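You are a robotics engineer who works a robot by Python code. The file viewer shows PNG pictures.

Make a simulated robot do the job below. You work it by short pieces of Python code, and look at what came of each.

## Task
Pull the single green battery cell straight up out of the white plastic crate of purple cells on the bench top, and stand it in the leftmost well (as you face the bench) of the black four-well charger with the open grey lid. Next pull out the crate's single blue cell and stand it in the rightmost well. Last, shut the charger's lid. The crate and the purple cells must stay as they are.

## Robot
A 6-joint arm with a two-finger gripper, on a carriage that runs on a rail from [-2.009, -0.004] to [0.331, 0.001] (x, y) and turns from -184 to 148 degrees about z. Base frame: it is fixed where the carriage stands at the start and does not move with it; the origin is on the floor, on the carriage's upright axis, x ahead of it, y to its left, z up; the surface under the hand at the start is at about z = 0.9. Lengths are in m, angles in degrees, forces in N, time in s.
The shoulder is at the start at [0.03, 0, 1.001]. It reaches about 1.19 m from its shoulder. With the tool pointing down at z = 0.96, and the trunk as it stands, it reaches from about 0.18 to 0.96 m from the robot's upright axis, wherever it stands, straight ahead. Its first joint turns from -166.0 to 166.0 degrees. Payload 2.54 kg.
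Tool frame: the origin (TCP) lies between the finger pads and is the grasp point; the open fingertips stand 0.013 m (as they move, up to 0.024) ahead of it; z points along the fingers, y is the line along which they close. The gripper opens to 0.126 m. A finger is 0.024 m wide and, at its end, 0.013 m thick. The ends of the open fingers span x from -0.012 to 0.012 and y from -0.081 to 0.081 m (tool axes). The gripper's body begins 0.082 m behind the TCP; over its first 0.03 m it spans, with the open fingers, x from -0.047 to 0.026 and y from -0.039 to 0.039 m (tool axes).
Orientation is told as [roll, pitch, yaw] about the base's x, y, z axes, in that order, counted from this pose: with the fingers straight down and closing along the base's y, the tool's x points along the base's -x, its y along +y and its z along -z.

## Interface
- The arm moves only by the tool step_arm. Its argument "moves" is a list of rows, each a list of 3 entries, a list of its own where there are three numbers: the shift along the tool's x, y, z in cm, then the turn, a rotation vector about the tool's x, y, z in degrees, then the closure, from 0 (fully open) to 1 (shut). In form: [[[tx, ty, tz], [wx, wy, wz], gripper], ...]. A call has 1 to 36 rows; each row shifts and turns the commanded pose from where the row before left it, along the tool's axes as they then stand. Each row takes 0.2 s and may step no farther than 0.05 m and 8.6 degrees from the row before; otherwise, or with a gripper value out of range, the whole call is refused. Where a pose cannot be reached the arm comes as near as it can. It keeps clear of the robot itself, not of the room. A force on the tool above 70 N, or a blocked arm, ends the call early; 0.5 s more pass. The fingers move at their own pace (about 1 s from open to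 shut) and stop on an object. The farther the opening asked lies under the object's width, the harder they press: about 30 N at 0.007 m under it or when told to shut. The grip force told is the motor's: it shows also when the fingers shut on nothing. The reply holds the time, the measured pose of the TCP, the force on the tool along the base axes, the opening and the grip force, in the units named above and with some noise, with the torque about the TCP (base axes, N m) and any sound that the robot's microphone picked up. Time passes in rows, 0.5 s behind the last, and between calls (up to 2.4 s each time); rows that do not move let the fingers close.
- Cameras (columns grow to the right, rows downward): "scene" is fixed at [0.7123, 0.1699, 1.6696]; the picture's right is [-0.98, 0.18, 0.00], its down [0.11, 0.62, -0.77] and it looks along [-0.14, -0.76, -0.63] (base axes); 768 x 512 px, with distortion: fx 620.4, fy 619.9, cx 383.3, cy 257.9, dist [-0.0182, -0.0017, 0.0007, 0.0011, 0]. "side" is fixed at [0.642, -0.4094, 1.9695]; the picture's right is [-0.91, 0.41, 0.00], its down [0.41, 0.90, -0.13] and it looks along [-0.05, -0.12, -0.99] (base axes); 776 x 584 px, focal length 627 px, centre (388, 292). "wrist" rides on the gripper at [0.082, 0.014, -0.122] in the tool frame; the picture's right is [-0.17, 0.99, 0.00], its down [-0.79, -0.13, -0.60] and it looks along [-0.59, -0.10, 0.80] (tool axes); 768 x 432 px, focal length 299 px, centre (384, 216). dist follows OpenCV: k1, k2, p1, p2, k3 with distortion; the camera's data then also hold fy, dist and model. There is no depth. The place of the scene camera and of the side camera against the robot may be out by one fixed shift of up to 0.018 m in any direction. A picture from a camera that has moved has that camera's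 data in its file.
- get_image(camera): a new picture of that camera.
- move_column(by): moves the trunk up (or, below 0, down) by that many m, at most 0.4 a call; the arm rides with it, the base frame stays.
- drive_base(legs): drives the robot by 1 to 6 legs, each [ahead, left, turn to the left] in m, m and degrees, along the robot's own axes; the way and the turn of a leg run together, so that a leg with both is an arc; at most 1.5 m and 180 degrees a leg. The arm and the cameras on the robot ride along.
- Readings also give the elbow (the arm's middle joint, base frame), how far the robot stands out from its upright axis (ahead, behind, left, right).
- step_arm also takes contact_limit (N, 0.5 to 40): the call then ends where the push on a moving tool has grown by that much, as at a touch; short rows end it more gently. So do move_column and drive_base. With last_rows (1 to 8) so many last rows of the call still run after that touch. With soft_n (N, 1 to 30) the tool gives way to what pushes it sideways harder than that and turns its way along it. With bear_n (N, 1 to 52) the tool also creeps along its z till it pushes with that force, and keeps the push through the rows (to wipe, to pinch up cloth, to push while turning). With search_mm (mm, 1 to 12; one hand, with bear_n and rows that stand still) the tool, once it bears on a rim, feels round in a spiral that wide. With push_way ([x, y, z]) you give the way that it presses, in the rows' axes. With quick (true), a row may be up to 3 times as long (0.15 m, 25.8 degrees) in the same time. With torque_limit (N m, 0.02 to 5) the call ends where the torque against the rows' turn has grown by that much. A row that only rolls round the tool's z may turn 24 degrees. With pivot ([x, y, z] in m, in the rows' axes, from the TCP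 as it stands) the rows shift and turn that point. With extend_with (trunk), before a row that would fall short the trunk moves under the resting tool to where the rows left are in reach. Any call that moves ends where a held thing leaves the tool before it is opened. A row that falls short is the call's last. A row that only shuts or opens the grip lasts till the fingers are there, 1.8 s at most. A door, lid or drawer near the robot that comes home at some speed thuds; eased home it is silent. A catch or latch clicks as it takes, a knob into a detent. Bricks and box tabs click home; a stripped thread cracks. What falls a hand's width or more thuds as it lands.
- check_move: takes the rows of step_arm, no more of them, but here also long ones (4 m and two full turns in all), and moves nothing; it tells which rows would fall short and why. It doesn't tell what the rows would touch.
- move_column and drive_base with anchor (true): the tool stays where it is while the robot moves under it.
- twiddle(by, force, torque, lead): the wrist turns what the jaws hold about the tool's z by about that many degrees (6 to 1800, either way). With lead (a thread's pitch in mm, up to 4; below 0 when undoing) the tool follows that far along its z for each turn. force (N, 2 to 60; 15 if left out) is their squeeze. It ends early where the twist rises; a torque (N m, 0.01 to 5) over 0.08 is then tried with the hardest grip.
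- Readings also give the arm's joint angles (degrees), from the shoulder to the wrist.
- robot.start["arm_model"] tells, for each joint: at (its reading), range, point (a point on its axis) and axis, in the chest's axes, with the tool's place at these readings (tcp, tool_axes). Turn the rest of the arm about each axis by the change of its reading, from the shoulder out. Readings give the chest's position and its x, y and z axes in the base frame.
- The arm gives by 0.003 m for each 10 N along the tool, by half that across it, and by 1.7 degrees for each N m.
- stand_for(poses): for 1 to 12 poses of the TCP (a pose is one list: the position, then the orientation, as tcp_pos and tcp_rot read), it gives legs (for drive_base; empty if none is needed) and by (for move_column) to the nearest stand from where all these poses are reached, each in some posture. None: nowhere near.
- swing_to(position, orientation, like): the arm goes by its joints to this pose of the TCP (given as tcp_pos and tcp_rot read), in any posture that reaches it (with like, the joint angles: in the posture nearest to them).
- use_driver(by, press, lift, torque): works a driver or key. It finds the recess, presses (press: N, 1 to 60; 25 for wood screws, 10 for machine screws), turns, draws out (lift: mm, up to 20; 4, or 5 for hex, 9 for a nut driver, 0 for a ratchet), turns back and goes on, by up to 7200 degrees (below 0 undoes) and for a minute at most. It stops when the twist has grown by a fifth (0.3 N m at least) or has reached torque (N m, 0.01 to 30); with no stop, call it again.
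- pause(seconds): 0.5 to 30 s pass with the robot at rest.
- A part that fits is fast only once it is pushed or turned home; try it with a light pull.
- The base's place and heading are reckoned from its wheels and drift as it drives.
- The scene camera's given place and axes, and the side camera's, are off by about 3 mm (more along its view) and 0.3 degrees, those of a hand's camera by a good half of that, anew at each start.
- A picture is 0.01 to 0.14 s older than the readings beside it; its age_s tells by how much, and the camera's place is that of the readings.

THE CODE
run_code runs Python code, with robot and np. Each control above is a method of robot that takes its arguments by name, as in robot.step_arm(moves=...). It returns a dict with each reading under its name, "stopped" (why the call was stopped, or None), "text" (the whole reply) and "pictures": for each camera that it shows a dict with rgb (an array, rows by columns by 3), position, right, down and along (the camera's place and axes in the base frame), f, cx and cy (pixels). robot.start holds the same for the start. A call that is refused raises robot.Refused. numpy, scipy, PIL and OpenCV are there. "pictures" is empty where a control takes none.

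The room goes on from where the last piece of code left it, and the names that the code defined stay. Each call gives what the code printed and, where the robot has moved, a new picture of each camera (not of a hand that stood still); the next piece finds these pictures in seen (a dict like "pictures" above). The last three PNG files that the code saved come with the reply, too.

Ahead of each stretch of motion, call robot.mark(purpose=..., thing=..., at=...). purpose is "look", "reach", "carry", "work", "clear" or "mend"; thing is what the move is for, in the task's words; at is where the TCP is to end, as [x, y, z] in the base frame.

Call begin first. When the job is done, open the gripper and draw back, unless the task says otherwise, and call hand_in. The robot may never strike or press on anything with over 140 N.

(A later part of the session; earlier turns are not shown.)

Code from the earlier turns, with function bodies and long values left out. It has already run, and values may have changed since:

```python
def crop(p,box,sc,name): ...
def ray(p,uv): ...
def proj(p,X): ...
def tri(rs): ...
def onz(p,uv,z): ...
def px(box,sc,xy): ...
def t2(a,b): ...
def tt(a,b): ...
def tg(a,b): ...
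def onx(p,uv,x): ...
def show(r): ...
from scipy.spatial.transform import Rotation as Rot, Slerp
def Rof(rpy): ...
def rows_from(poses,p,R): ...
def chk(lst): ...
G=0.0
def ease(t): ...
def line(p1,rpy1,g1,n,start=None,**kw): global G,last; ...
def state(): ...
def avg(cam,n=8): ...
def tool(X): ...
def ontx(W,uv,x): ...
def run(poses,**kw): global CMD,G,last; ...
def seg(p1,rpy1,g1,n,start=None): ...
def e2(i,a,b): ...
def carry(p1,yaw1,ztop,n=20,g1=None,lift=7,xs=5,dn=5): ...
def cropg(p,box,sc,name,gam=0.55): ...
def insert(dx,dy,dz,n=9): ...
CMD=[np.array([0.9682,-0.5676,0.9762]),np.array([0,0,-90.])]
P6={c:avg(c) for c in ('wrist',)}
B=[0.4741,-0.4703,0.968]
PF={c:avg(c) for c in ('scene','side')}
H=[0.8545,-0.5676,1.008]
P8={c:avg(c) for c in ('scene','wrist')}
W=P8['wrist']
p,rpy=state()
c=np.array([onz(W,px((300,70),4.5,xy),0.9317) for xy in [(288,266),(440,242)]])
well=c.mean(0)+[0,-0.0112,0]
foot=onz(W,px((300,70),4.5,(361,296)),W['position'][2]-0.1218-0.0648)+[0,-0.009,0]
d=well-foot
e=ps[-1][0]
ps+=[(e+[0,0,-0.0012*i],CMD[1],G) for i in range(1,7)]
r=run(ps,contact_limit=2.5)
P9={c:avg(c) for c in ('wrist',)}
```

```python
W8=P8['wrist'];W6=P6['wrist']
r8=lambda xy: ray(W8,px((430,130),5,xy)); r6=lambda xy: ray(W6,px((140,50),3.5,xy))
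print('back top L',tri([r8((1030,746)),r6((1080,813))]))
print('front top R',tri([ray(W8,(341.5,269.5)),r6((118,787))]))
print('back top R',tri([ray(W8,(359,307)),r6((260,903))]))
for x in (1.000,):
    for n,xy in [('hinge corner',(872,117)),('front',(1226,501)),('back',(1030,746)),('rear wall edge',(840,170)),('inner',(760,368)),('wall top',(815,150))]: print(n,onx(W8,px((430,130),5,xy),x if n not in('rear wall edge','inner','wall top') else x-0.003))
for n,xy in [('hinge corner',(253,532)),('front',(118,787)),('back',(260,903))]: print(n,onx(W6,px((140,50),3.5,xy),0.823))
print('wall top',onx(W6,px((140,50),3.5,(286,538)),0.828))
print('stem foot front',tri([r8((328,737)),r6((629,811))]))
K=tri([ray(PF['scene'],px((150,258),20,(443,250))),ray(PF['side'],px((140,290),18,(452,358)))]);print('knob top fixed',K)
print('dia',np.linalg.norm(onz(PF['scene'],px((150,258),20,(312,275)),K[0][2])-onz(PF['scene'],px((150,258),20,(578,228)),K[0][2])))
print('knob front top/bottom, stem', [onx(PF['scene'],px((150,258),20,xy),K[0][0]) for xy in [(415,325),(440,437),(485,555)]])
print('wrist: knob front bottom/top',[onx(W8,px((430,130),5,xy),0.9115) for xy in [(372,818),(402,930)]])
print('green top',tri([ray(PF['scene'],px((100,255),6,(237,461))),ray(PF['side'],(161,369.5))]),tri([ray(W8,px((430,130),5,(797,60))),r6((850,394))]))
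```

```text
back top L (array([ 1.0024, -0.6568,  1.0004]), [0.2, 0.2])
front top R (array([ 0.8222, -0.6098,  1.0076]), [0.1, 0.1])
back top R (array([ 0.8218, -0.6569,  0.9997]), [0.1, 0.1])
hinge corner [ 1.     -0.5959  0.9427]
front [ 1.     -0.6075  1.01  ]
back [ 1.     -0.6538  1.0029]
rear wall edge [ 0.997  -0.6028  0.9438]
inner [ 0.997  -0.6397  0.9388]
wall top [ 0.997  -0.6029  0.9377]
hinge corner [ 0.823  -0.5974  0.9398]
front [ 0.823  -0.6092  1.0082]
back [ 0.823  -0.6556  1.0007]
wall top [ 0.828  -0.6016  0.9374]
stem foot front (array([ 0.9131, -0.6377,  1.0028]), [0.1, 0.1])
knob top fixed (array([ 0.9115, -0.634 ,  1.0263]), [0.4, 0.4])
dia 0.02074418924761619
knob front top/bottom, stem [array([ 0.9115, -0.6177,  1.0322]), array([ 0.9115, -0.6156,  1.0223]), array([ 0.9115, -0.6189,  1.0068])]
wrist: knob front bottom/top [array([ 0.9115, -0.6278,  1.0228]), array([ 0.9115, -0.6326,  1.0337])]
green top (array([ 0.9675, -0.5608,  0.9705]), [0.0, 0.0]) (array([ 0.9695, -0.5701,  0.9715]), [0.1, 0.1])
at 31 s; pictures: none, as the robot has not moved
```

```python
CMD=[np.array([0.8552,-0.5676,0.9764]),np.array([0,0,-90.])]
# tilt: tool z leans toward -y
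for t in (20,-20): print(t,Rof([0,t,-90])[:,2])
sg=1 if Rof([0,20,-90])[1,2]<0 else -1
def tip2tcp(q,t):
    rpy=[0,sg*t,-90]; return np.array(q)-Rof(rpy)[:,2]*0.022,rpy
up=CMD[0]+[0,0,0.046]
robot.mark(purpose='clear',thing='blue battery cell',at=list(map(float,up)))
r=run([(CMD[0],CMD[1],0.73)]+seg(up,CMD[1],0.73,4,start=(CMD[0],CMD[1],0.73)))
PA={c:avg(c) for c in ('wrist',)}
cropg(PA['wrist'],(300,30,690,330),3,'a.png')
KN=np.array([0.9118,-0.6420,1.0245])
q0=CMD[0]-[0,0,0.022];ps=[];n=11
for i in range(1,n+1):
    q=[q0[0]+(KN[0]-q0[0])*e2(i,0,7),q0[1]+(KN[1]-q0[1])*e2(i,2,10),q0[2]+(1.040-q0[2])*e2(i,0,5)+(KN[2]-1.040)*e2(i,7,11)]
    a,b=tip2tcp(q,5*e2(i,0,9));ps.append((a,b,0.68))
robot.mark(purpose='reach',thing="charger's lid",at=list(map(float,ps[-1][0])))
r=run(ps)
PB={c:avg(c) for c in ('wrist','scene')}
cropg(PB['wrist'],(260,70,520,270),4.5,'b.png')
cropg(PB['scene'],(100,215,270,395),5,'c.png')
```

```text
20 [-0.      0.342  -0.9397]
-20 [ 0.     -0.342  -0.9397]
{'stopped': None, 'time': 32.6, 'tcp_pos': [0.855, -0.5677, 1.0218], 'tcp_rot': [0.1, -0.3, -90.0], 'ft_force': [0.3, 0.5, 0.4], 'ft_torque': [-0.01, -0.04, -0.04], 'gripper_width': 0.033, 'finger_force': 0.0, 'joint angles': [48.5, 35.3, 0.0, 105.3, -0.2, 89.8, 41.5], 'robot x, y, heading': [0.3244, 0.0011, 0.1], 'chest position': [0.3252, 0.0008, 1.0018]}
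joints allow a turn about the tool's z of [130.0, -210.0]
cam pos [ 0.87   -0.4845  1.1425] [0. 0. 0.]
{'stopped': None, 'time': 35.1, 'tcp_pos': [0.9124, -0.6404, 1.0462], 'tcp_rot': [0.2, -4.9, -89.9], 'ft_force': [0.1, 0.2, 0.3], 'ft_torque': [0.0, 0.03, 0.0], 'gripper_width': 0.0388, 'finger_force': 0.0, 'joint angles': [48.1, 46.0, 0.0, 94.2, -3.1, 86.2, 42.0], 'robot x, y, heading': [0.3244, 0.0011, 0.1], 'chest position': [0.3253, 0.0008, 1.0018]}
joints allow a turn about the tool's z of [130.0, -210.0]
cam pos [ 0.9279 -0.5464  1.1611] [0. 0. 0.]
at 35 s; pictures: scene, wrist, side, a.png, b.png, c.png
```

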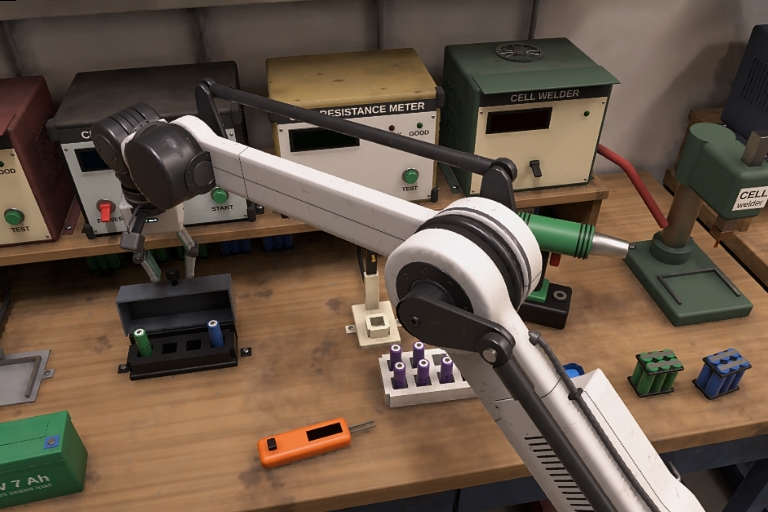

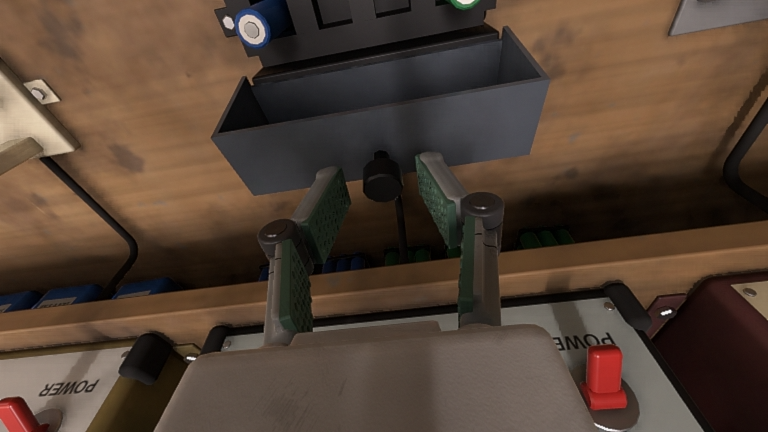

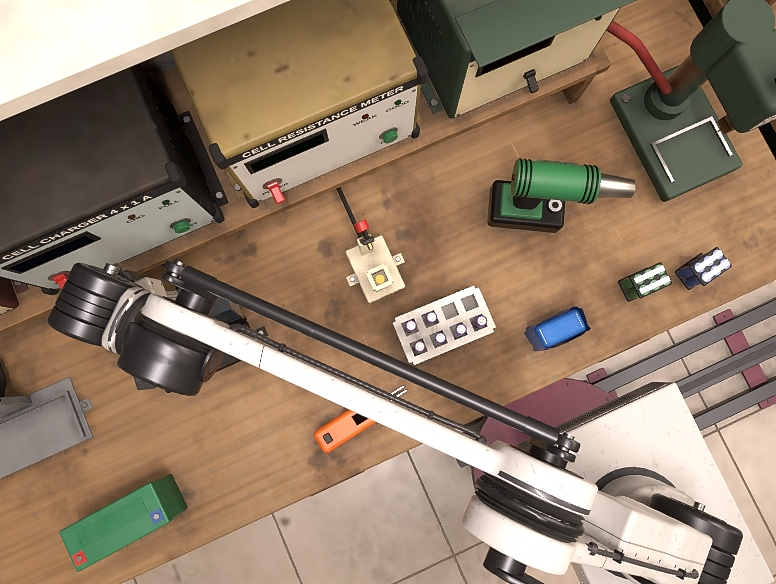

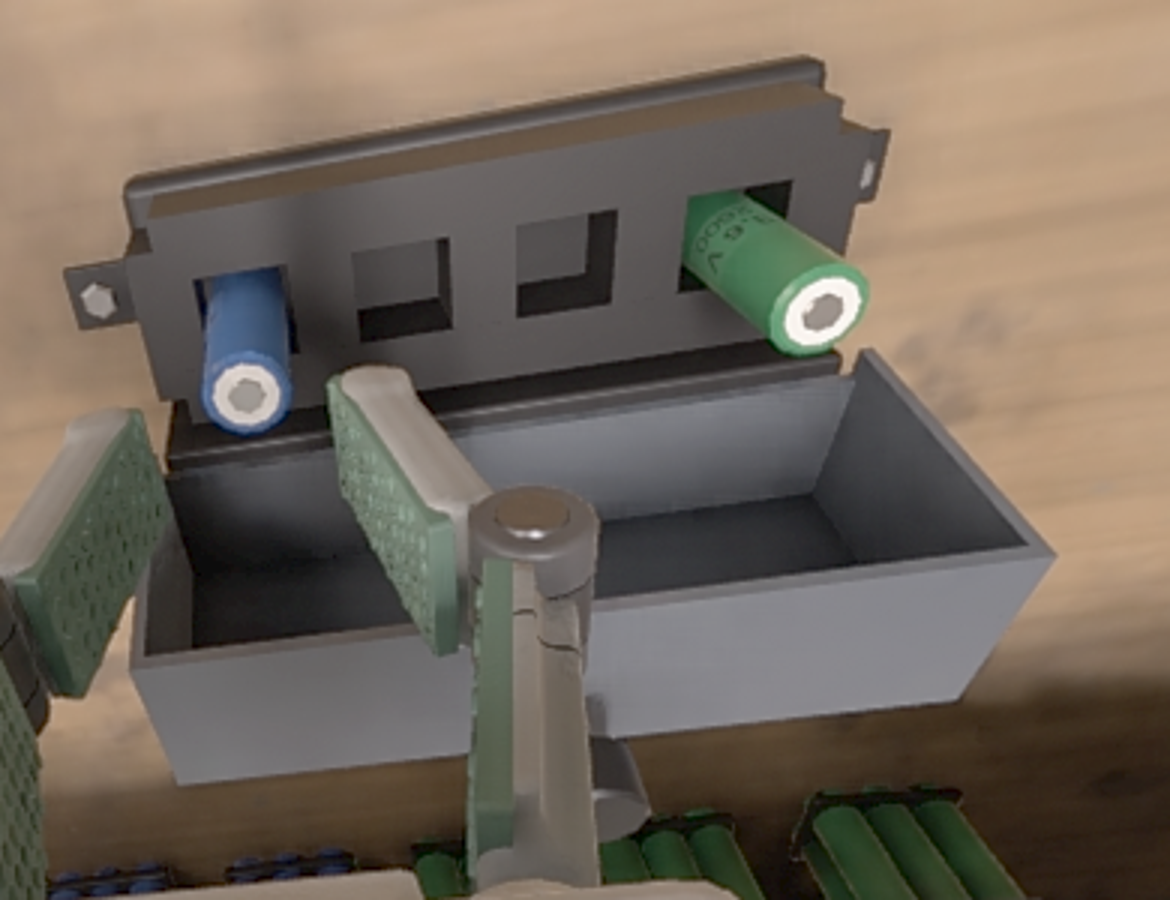

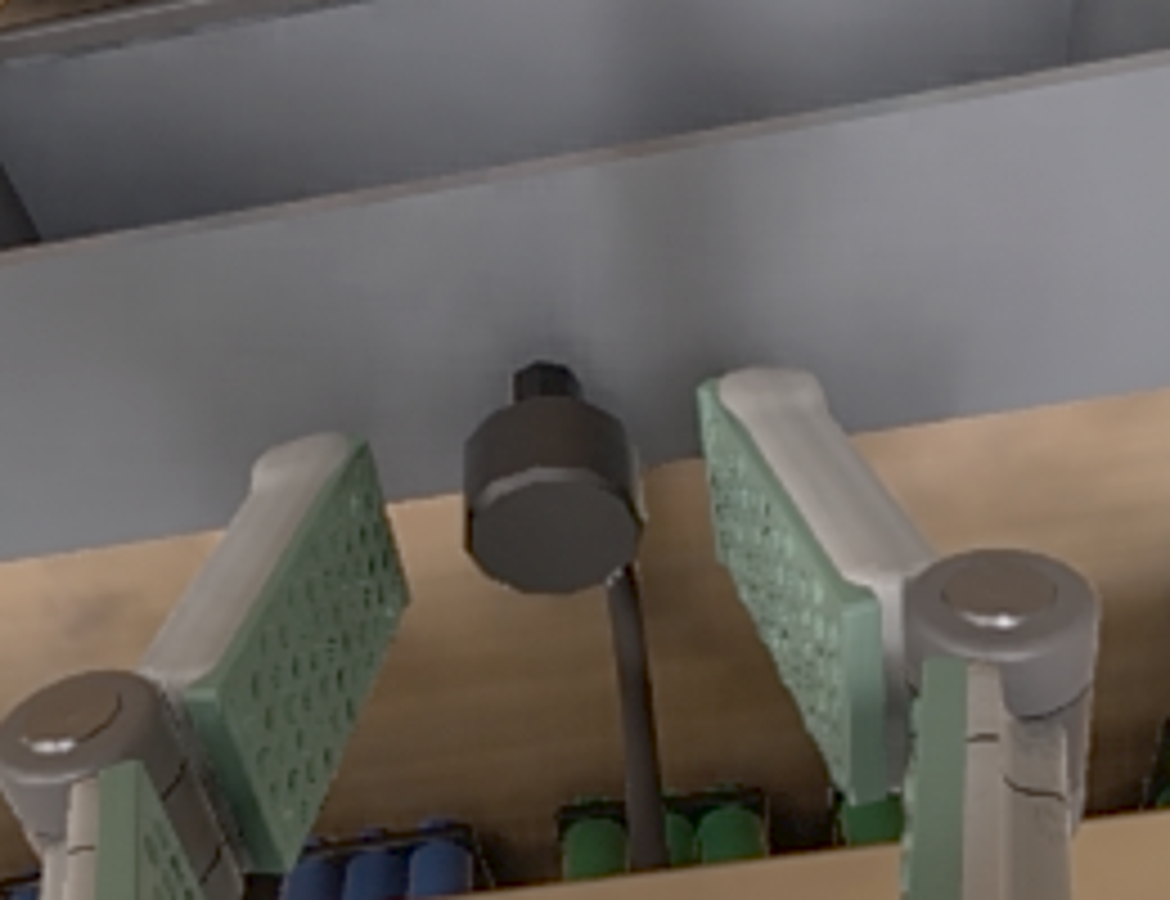

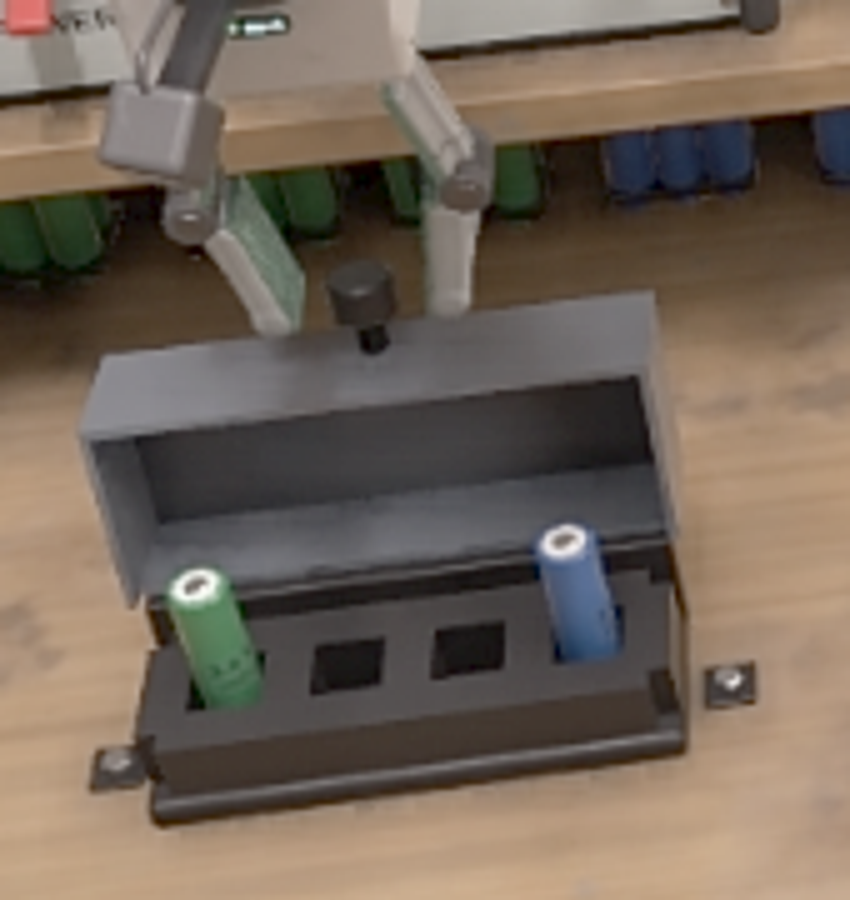

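```python
W=PB['wrist'];p,rpy=state();R=Rof(rpy)
kt=onz(W,px((260,70),4.5,(554,535)),1.031);print(kt,tool(kt),np.linalg.norm(onz(W,px((260,70),4.5,(466,535)),1.030)-onz(W,px((260,70),4.5,(643,515)),1.030)))
a,b=tip2tcp(KN,5)
robot.mark(purpose='reach',thing="charger's lid",at=list(map(float,a)))
r=run([(a,b,0.78),(a,b,0.875)])
assert 0.016<r['gripper_width']<0.023 and r['finger_force']>5
HG=np.array([KN[0],-0.602,0.940])
def arc(deg):
    q=HG+Rot.from_euler('x',-deg,degrees=True).apply(KN-HG)
    a,b=tip2tcp(q,5+20*deg/100);return (a,b,0.875)
n=12;ps=[arc(88*ease(i/n)) for i in range(1,n+1)]
print(ps[-1],arc(100))
robot.mark(purpose='work',thing="charger's lid",at=list(map(float,ps[-1][0])))
r=run(ps);print(r['text'][-200:])
PC={c:avg(c) for c in ('wrist','scene')}
cropg(PC['wrist'],(160,70,620,330),2.5,'b.png')
cropg(PC['scene'],(100,255,270,405),6,'c.png')
```

```text
[ 0.9138 -0.6405  1.031 ] [0.0012 0.0014 0.0152] 0.02131310382875125
{'stopped': None, 'time': 36.4, 'tcp_pos': [0.9124, -0.6398, 1.0453], 'tcp_rot': [0.2, -5.0, -89.9], 'ft_force': [3.2, 0.2, -0.8], 'ft_torque': [-0.02, -0.2, -0.02], 'gripper_width': 0.0212, 'finger_force': 29.1, 'joint angles': [48.1, 45.9, 0.0, 94.4, -3.2, 86.1, 42.1], 'robot x, y, heading': [0.3215, 0.0014, -0.0], 'chest position': [0.3255, 0.0008, 1.0018]}
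mean force [0.46, 0.27, -0.08]
joints allow a turn about the tool's z of [130.0, -210.0]
(array([ 0.9118, -0.5105,  1.0032]), [0, -22.6, -90], 0.875) (array([ 0.9118, -0.5025,  0.9847]), [0, -25.0, -90], 0.875)
{'stopped': None, 'time': 39.2, 'tcp_pos': [0.9119, -0.5127, 1.0019], 'tcp_rot': [0.0, -23.1, -90.2], 'ft_force': [2.7, -9.2, -3.5], 'ft_torque': [-0.23, 0.01, 0.02], 'gripper_width': 0.0212, 'finger_force': 28.8, 'joint angles': [37.0, 29.9, 0.0, 114.4, -18.8, 76.3, 55.4], 'robot x, y, heading': [0.3214, 0.0014, -0.0], 'chest position': [0.3255, 0.0003, 1.0018]}
joints allow a turn about the tool's z of [110.0, -220.0]
, heading: [0.3214, 0.0014, -0.0]
stands out: [0.641, 2.563, 0.305, 0.535]
chest position: [0.3255, 0.0003, 1.0018]
chest axes: [[1.0, -0.0002, -0.0003], [0.0002, 1.0, 0.0006], [0.0003, -0.0006, 1.0]]
cam pos [ 0.9276 -0.3904  1.081 ] [0. 0. 0.]
at 39 s; pictures: scene, wrist, side, b.png, c.png
```

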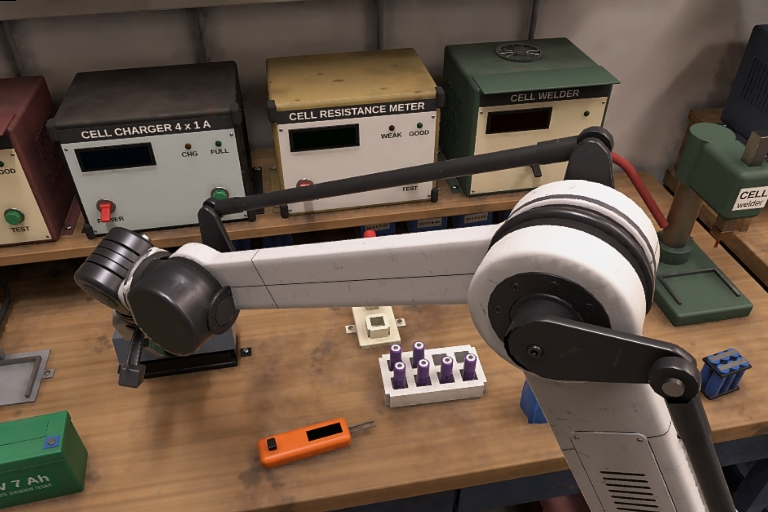

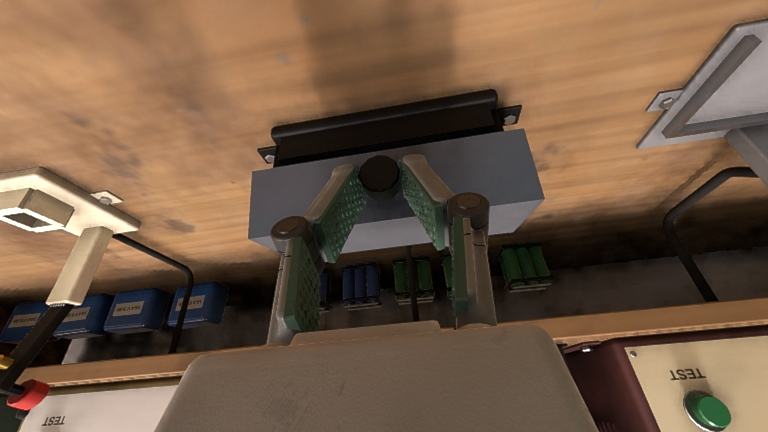

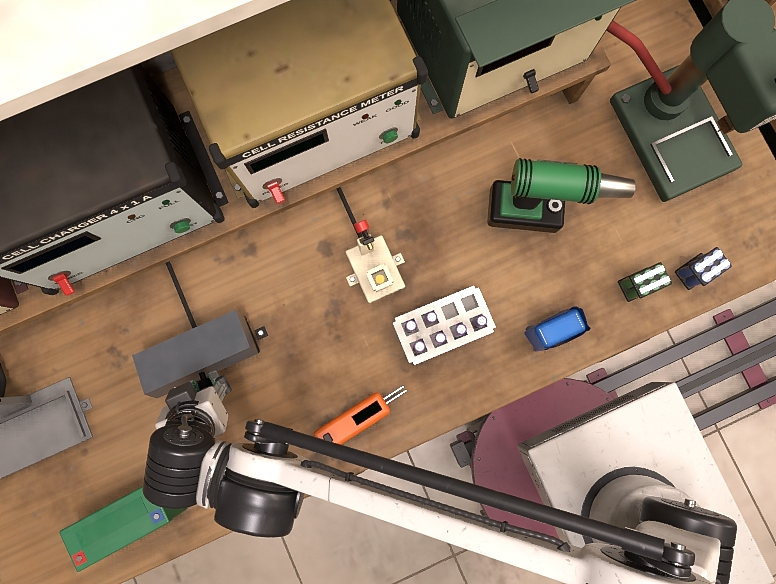

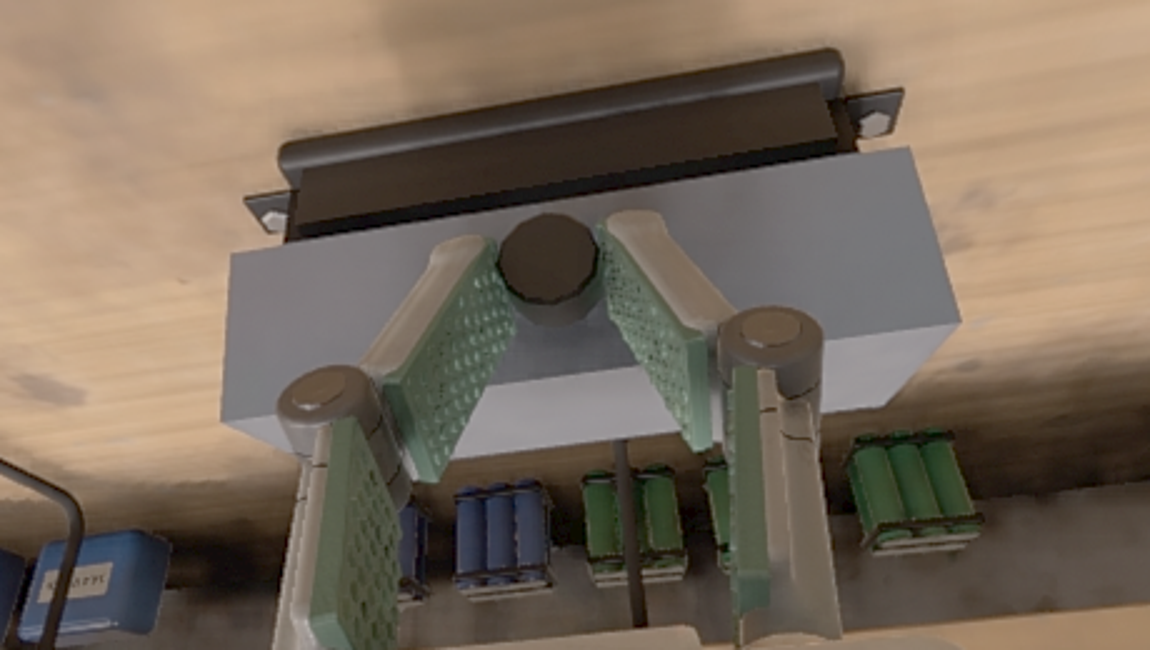

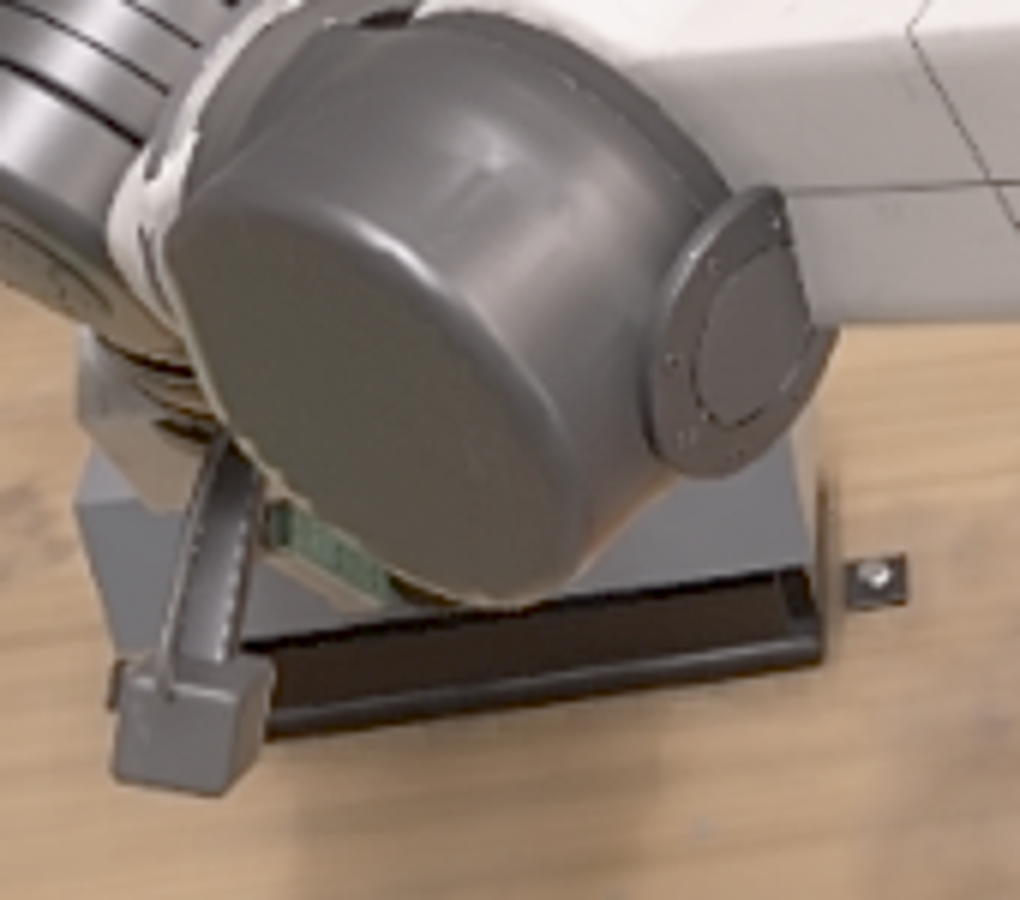

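```python
W=PC['wrist']
def edge(W,a,b,L=0.178):
    # two ends of an edge parallel to x with length L
    o,d1=ray(W,a);_,d2=ray(W,b)
    t=np.linalg.lstsq(np.c_[-d1,d2],np.array([L,0,0]),rcond=None)[0]
    return o+(d1*t[0]+d2*t[1])/2
f=lambda xy:px((160,70),2.5,xy)
lo=edge(W,f((231,254)),f((910,146)));hi=edge(W,f((220,421)),f((961,321)))
print(lo,hi,np.degrees(np.arctan2(lo[1]-hi[1],hi[2]-lo[2])))
lo0=edge(PB['wrist'],(211.5,137),(550,78.5));hi0=edge(PB['wrist'],(253,195.5),(530,153))
print(lo0,hi0,np.degrees(np.arctan2(lo0[1]-hi0[1],hi0[2]-lo0[2])))
for a,b in((lo,lo0),(hi,hi0)):
    print(np.linalg.norm((a-HG)[1:]),np.linalg.norm((b-HG)[1:]),np.degrees(np.arctan2((b-HG)[2],(b-HG)[1])-np.arctan2((a-HG)[2],(a-HG)[1])))
print(tt((66,411),(150,484)),tt((87,452),(172,474)))
```

```text
[ 0.9123 -0.535   0.9465] [ 0.912  -0.5439  0.9926] 10.946542280972315
[ 0.9142 -0.6061  1.0083] [ 0.914  -0.6519  1.0016] 98.29140363703486
0.06732428923825078 0.06841330846761572 87.93511028800214
0.07836386447288339 0.07926583390722623 86.81642432160852
(array([ 1.0392, -0.4044,  0.9908]), [0.2, 0.2]) (array([ 1.0391, -0.4039,  0.8963]), [0.5, 0.5])
at 39 s; pictures: none, as the robot has not moved
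```

```python
def arc(deg,dr=0):
    v=KN-HG;v=v*(1+dr/np.linalg.norm(v))
    q=HG+Rot.from_euler('x',-deg,degrees=True).apply(v)
    a,b=tip2tcp(q,5+20*deg/100);return (a,b,0.875)
ps=[arc(d,-0.002*min(1,(i+1)/3)) for i,d in enumerate([90,92.5,95,97,98.2,99.2,100,100.8,101.6,102.4,103.2])]
robot.mark(purpose='work',thing="charger's lid",at=list(map(float,arc(100,-0.002)[0])))
r=run(ps,contact_limit=6);print(r['text'])
PD={c:avg(c) for c in ('wrist','side')}
cropg(PD['wrist'],(160,70,620,330),2.5,'b.png')
```

```text
{'stopped': "stopped in row 9: the force on the tool changed by as much as was asked; the commanded pose now lies on the row's line, as far along as the tool got", 'time': 41.4, 'tcp_pos': [0.9122, -0.5057, 0.9848], 'tcp_rot': [0.2, -25.2, -90.2], 'ft_force': [0.4, -3.5, -1.2], 'ft_torque': [-0.03, -0.04, 0.02], 'gripper_width': 0.0212, 'finger_force': 28.9, 'joint angles': [36.1, 30.0, 0.0, 117.4, -20.7, 75.4, 56.8], 'robot x, y, heading': [0.3214, 0.0014, -0.0], 'chest position': [0.3253, 0.0007, 1.0018]}
joints allow a turn about the tool's z of [110.0, -230.0]
heard thud
stopped in row 9 the force on the tool changed by as much as was asked; the commanded pose now lies on the row's line, as far along as the tool got
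time: 41.4
tcp_pos: [0.9122, -0.5057, 0.9848]
tcp_rot: [0.2, -25.2, -90.2]
ft_force: [0.4, -3.5, -1.2]
ft_torque: [-0.03, -0.04, 0.02]
gripper_width: 0.0212
finger_force: 28.9
joint angles: [36.1, 30.0, 0.0, 117.4, -20.7, 75.4, 56.8]
elbow: [0.5355, -0.1313, 1.3885]
joints allow a turn about the tool's z of: [110.0, -230.0]
trunk travel left (down, up): [-0.222, 0.268]
robot x, y, heading: [0.3214, 0.0014, -0.0]
stands out: [0.64, 2.563, 0.306, 0.529]
chest position: [0.3253, 0.0007, 1.0018]
chest axes: [[1.0, 0.0, -0.0001], [0.0, 1.0, 0.0002], [0.0001, -0.0002, 1.0]]
heard: thud
stopped in row 9: the force on the tool changed by as much as was asked; the commanded pose now lies on the row's line, as far along as the tool got
cam pos [ 0.9263 -0.3791  1.0599] [0. 0. 0.]
at 41 s; pictures: scene, wrist, side, b.png
```

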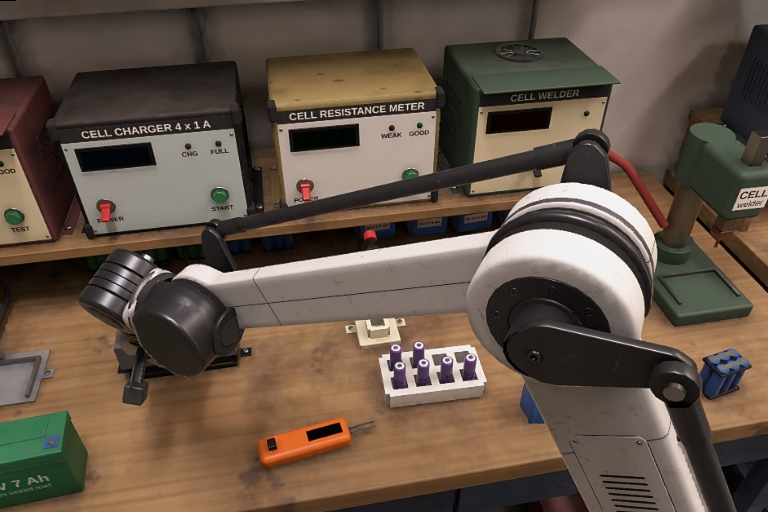

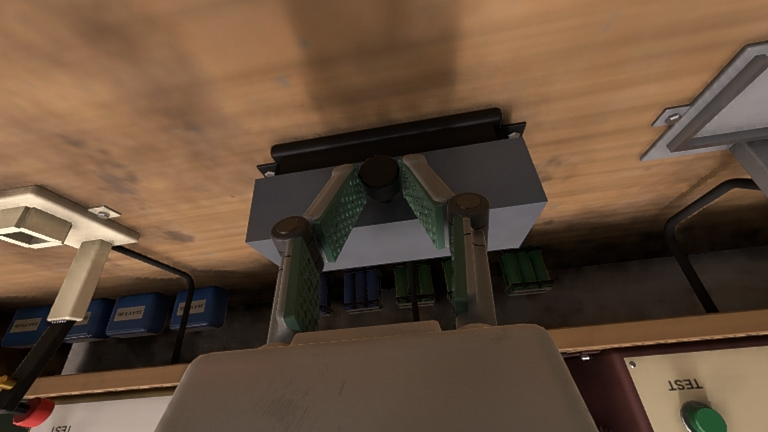

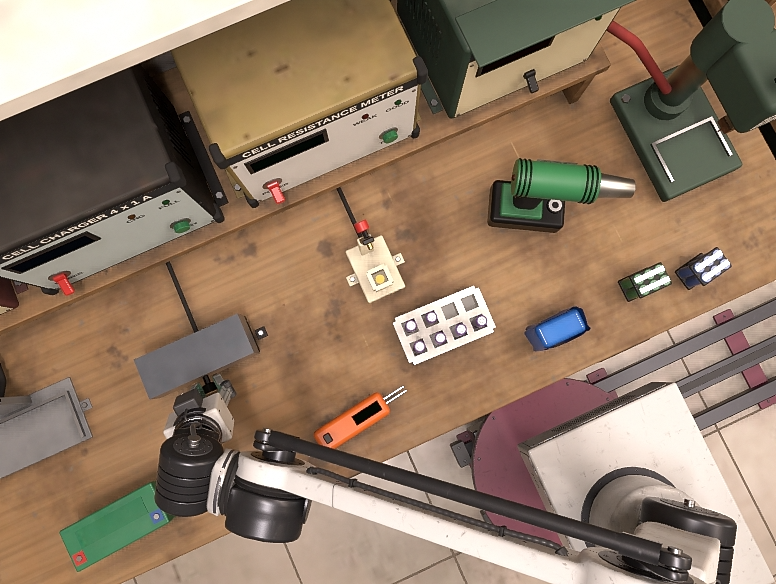

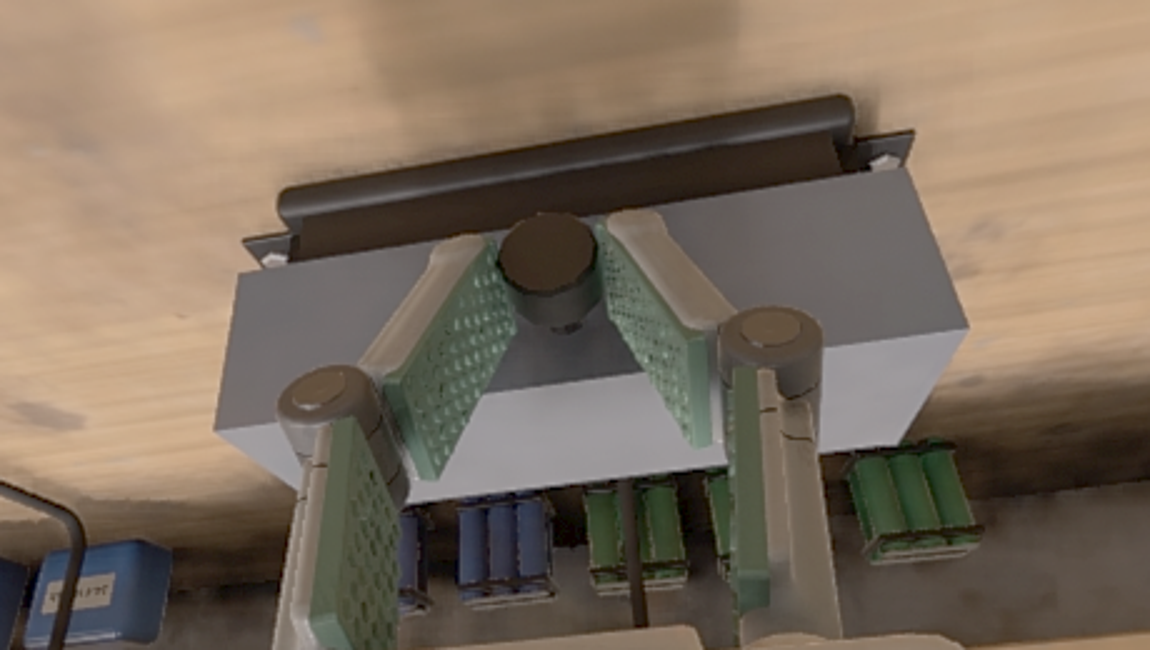

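```python
W=PD['wrist']
lo=edge(W,f((239,274)),f((906,166)));hi=edge(W,f((214,431)),f((969,327)))
ang=np.degrees(np.arctan2(lo[1]-hi[1],hi[2]-lo[2]));print(lo,hi,ang)
assert abs(ang)<3
p0,r0=CMD
E=np.array([0.80,-0.42,1.14])
ps=[(p0,r0,0.68)];n=9
for i in range(1,n+1):
    s=e2(i,0,n)
    ps.append((np.array([p0[0]+(E[0]-p0[0])*e2(i,2,n),p0[1]+(E[1]-p0[1])*s,p0[2]+(E[2]-p0[2])*s]),r0+(np.array([0,-10,-90])-r0)*s,0.68*(1-min(1,i/7))))
robot.mark(purpose='clear',thing="charger's lid",at=list(map(float,E)))
r=run(ps)
PE={c:avg(c) for c in ('wrist','side','scene')}
cropg(PE['scene'],(100,255,270,395),6,'a.png')
crop(PE['side'],(380,270,510,375),8,'b.png')
```

```text
[ 0.9111 -0.5332  0.9325] [ 0.9111 -0.5334  0.9798] 0.23243778809995783
{'stopped': None, 'time': 44.1, 'tcp_pos': [0.7995, -0.4199, 1.1415], 'tcp_rot': [-0.2, -10.2, -90.1], 'ft_force': [-0.6, 0.5, -0.5], 'ft_torque': [0.0, -0.01, 0.03], 'gripper_width': 0.1248, 'finger_force': 0.1, 'joint angles': [40.3, 9.9, 0.0, 99.6, -8.0, 83.4, 50.2], 'robot x, y, heading': [0.3215, 0.0014, -0.0], 'chest position': [0.3253, 0.0008, 1.0018]}
joints allow a turn about the tool's z of [120.0, -220.0]
cam pos [ 0.8145 -0.3163  1.2455] [0. 0. 0.]
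at 44 s; pictures: scene, wrist, side, a.png, b.png
```

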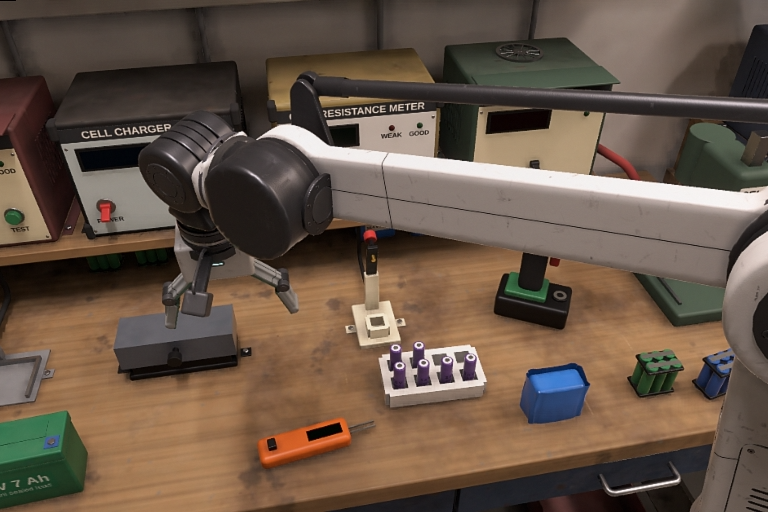

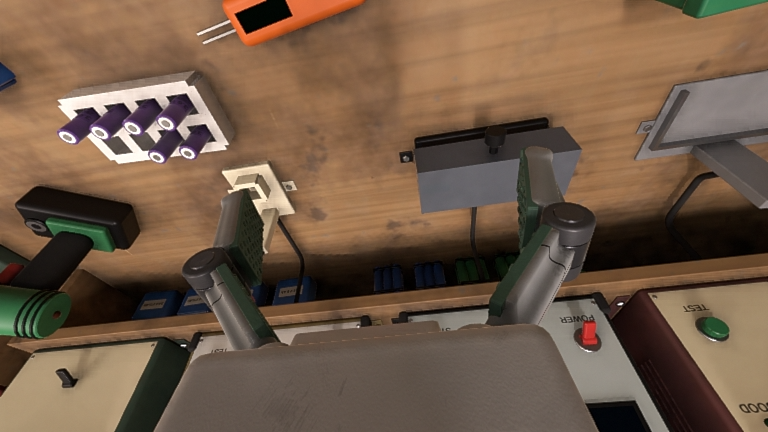

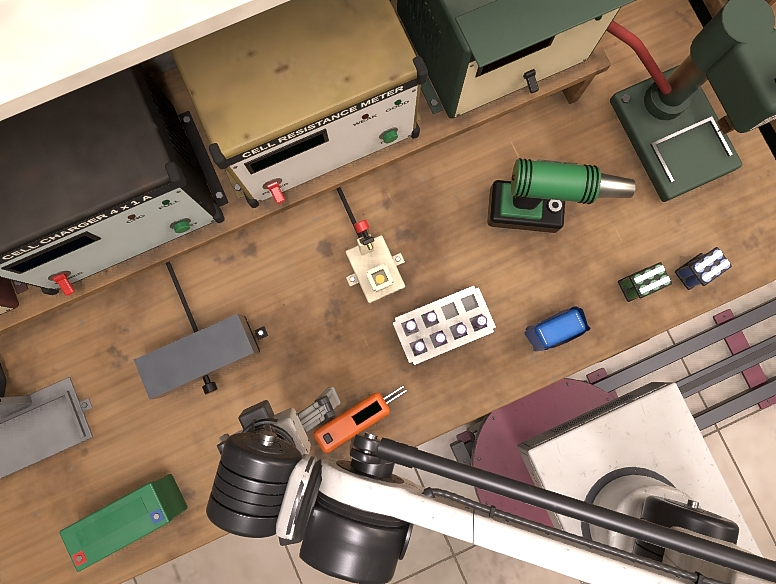

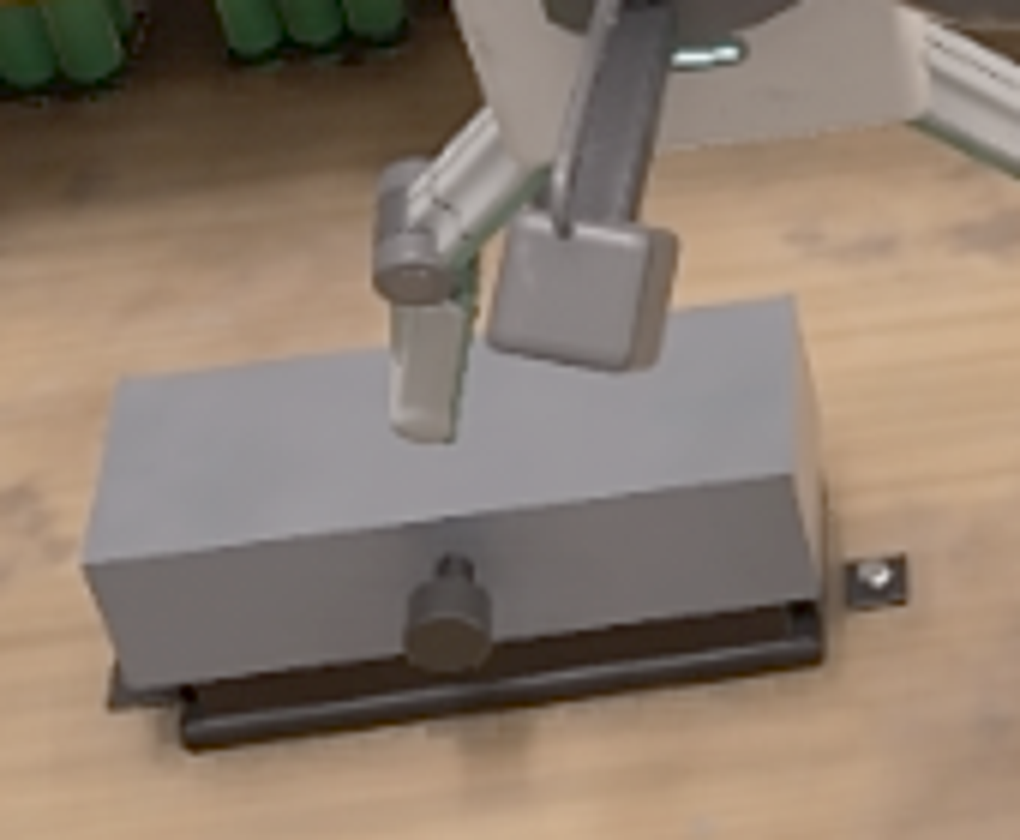

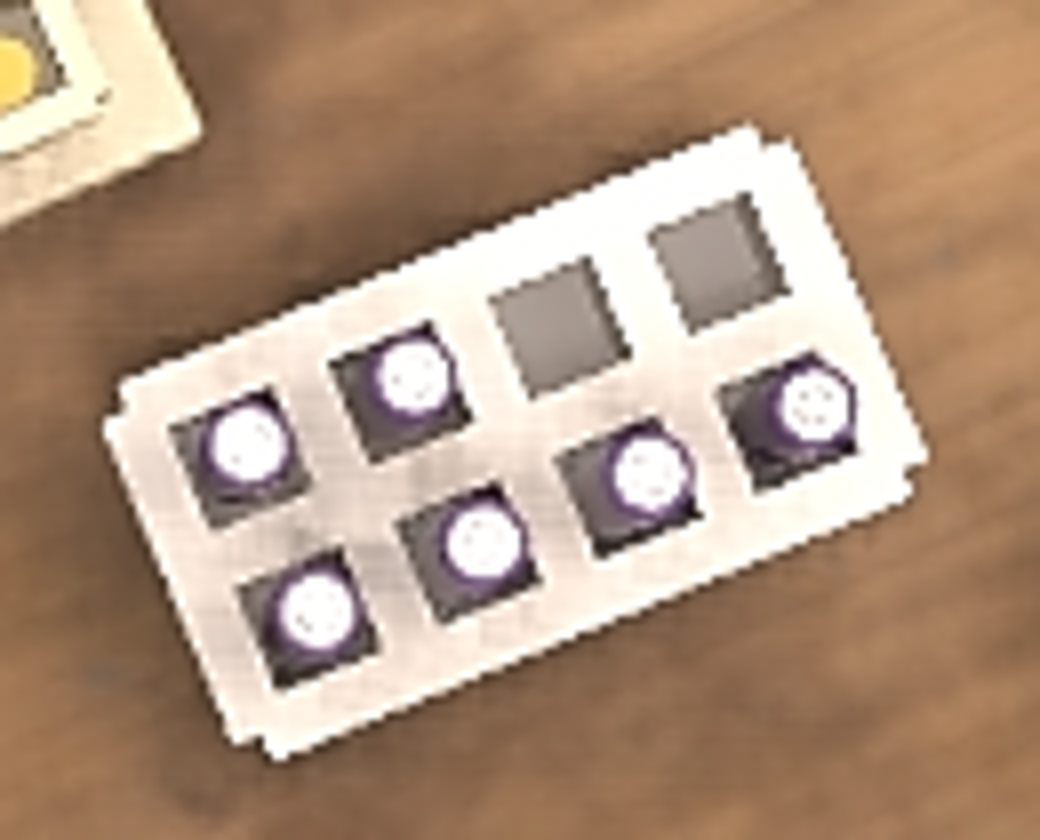

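Request:
hand_in()

```text
Handed in.
```

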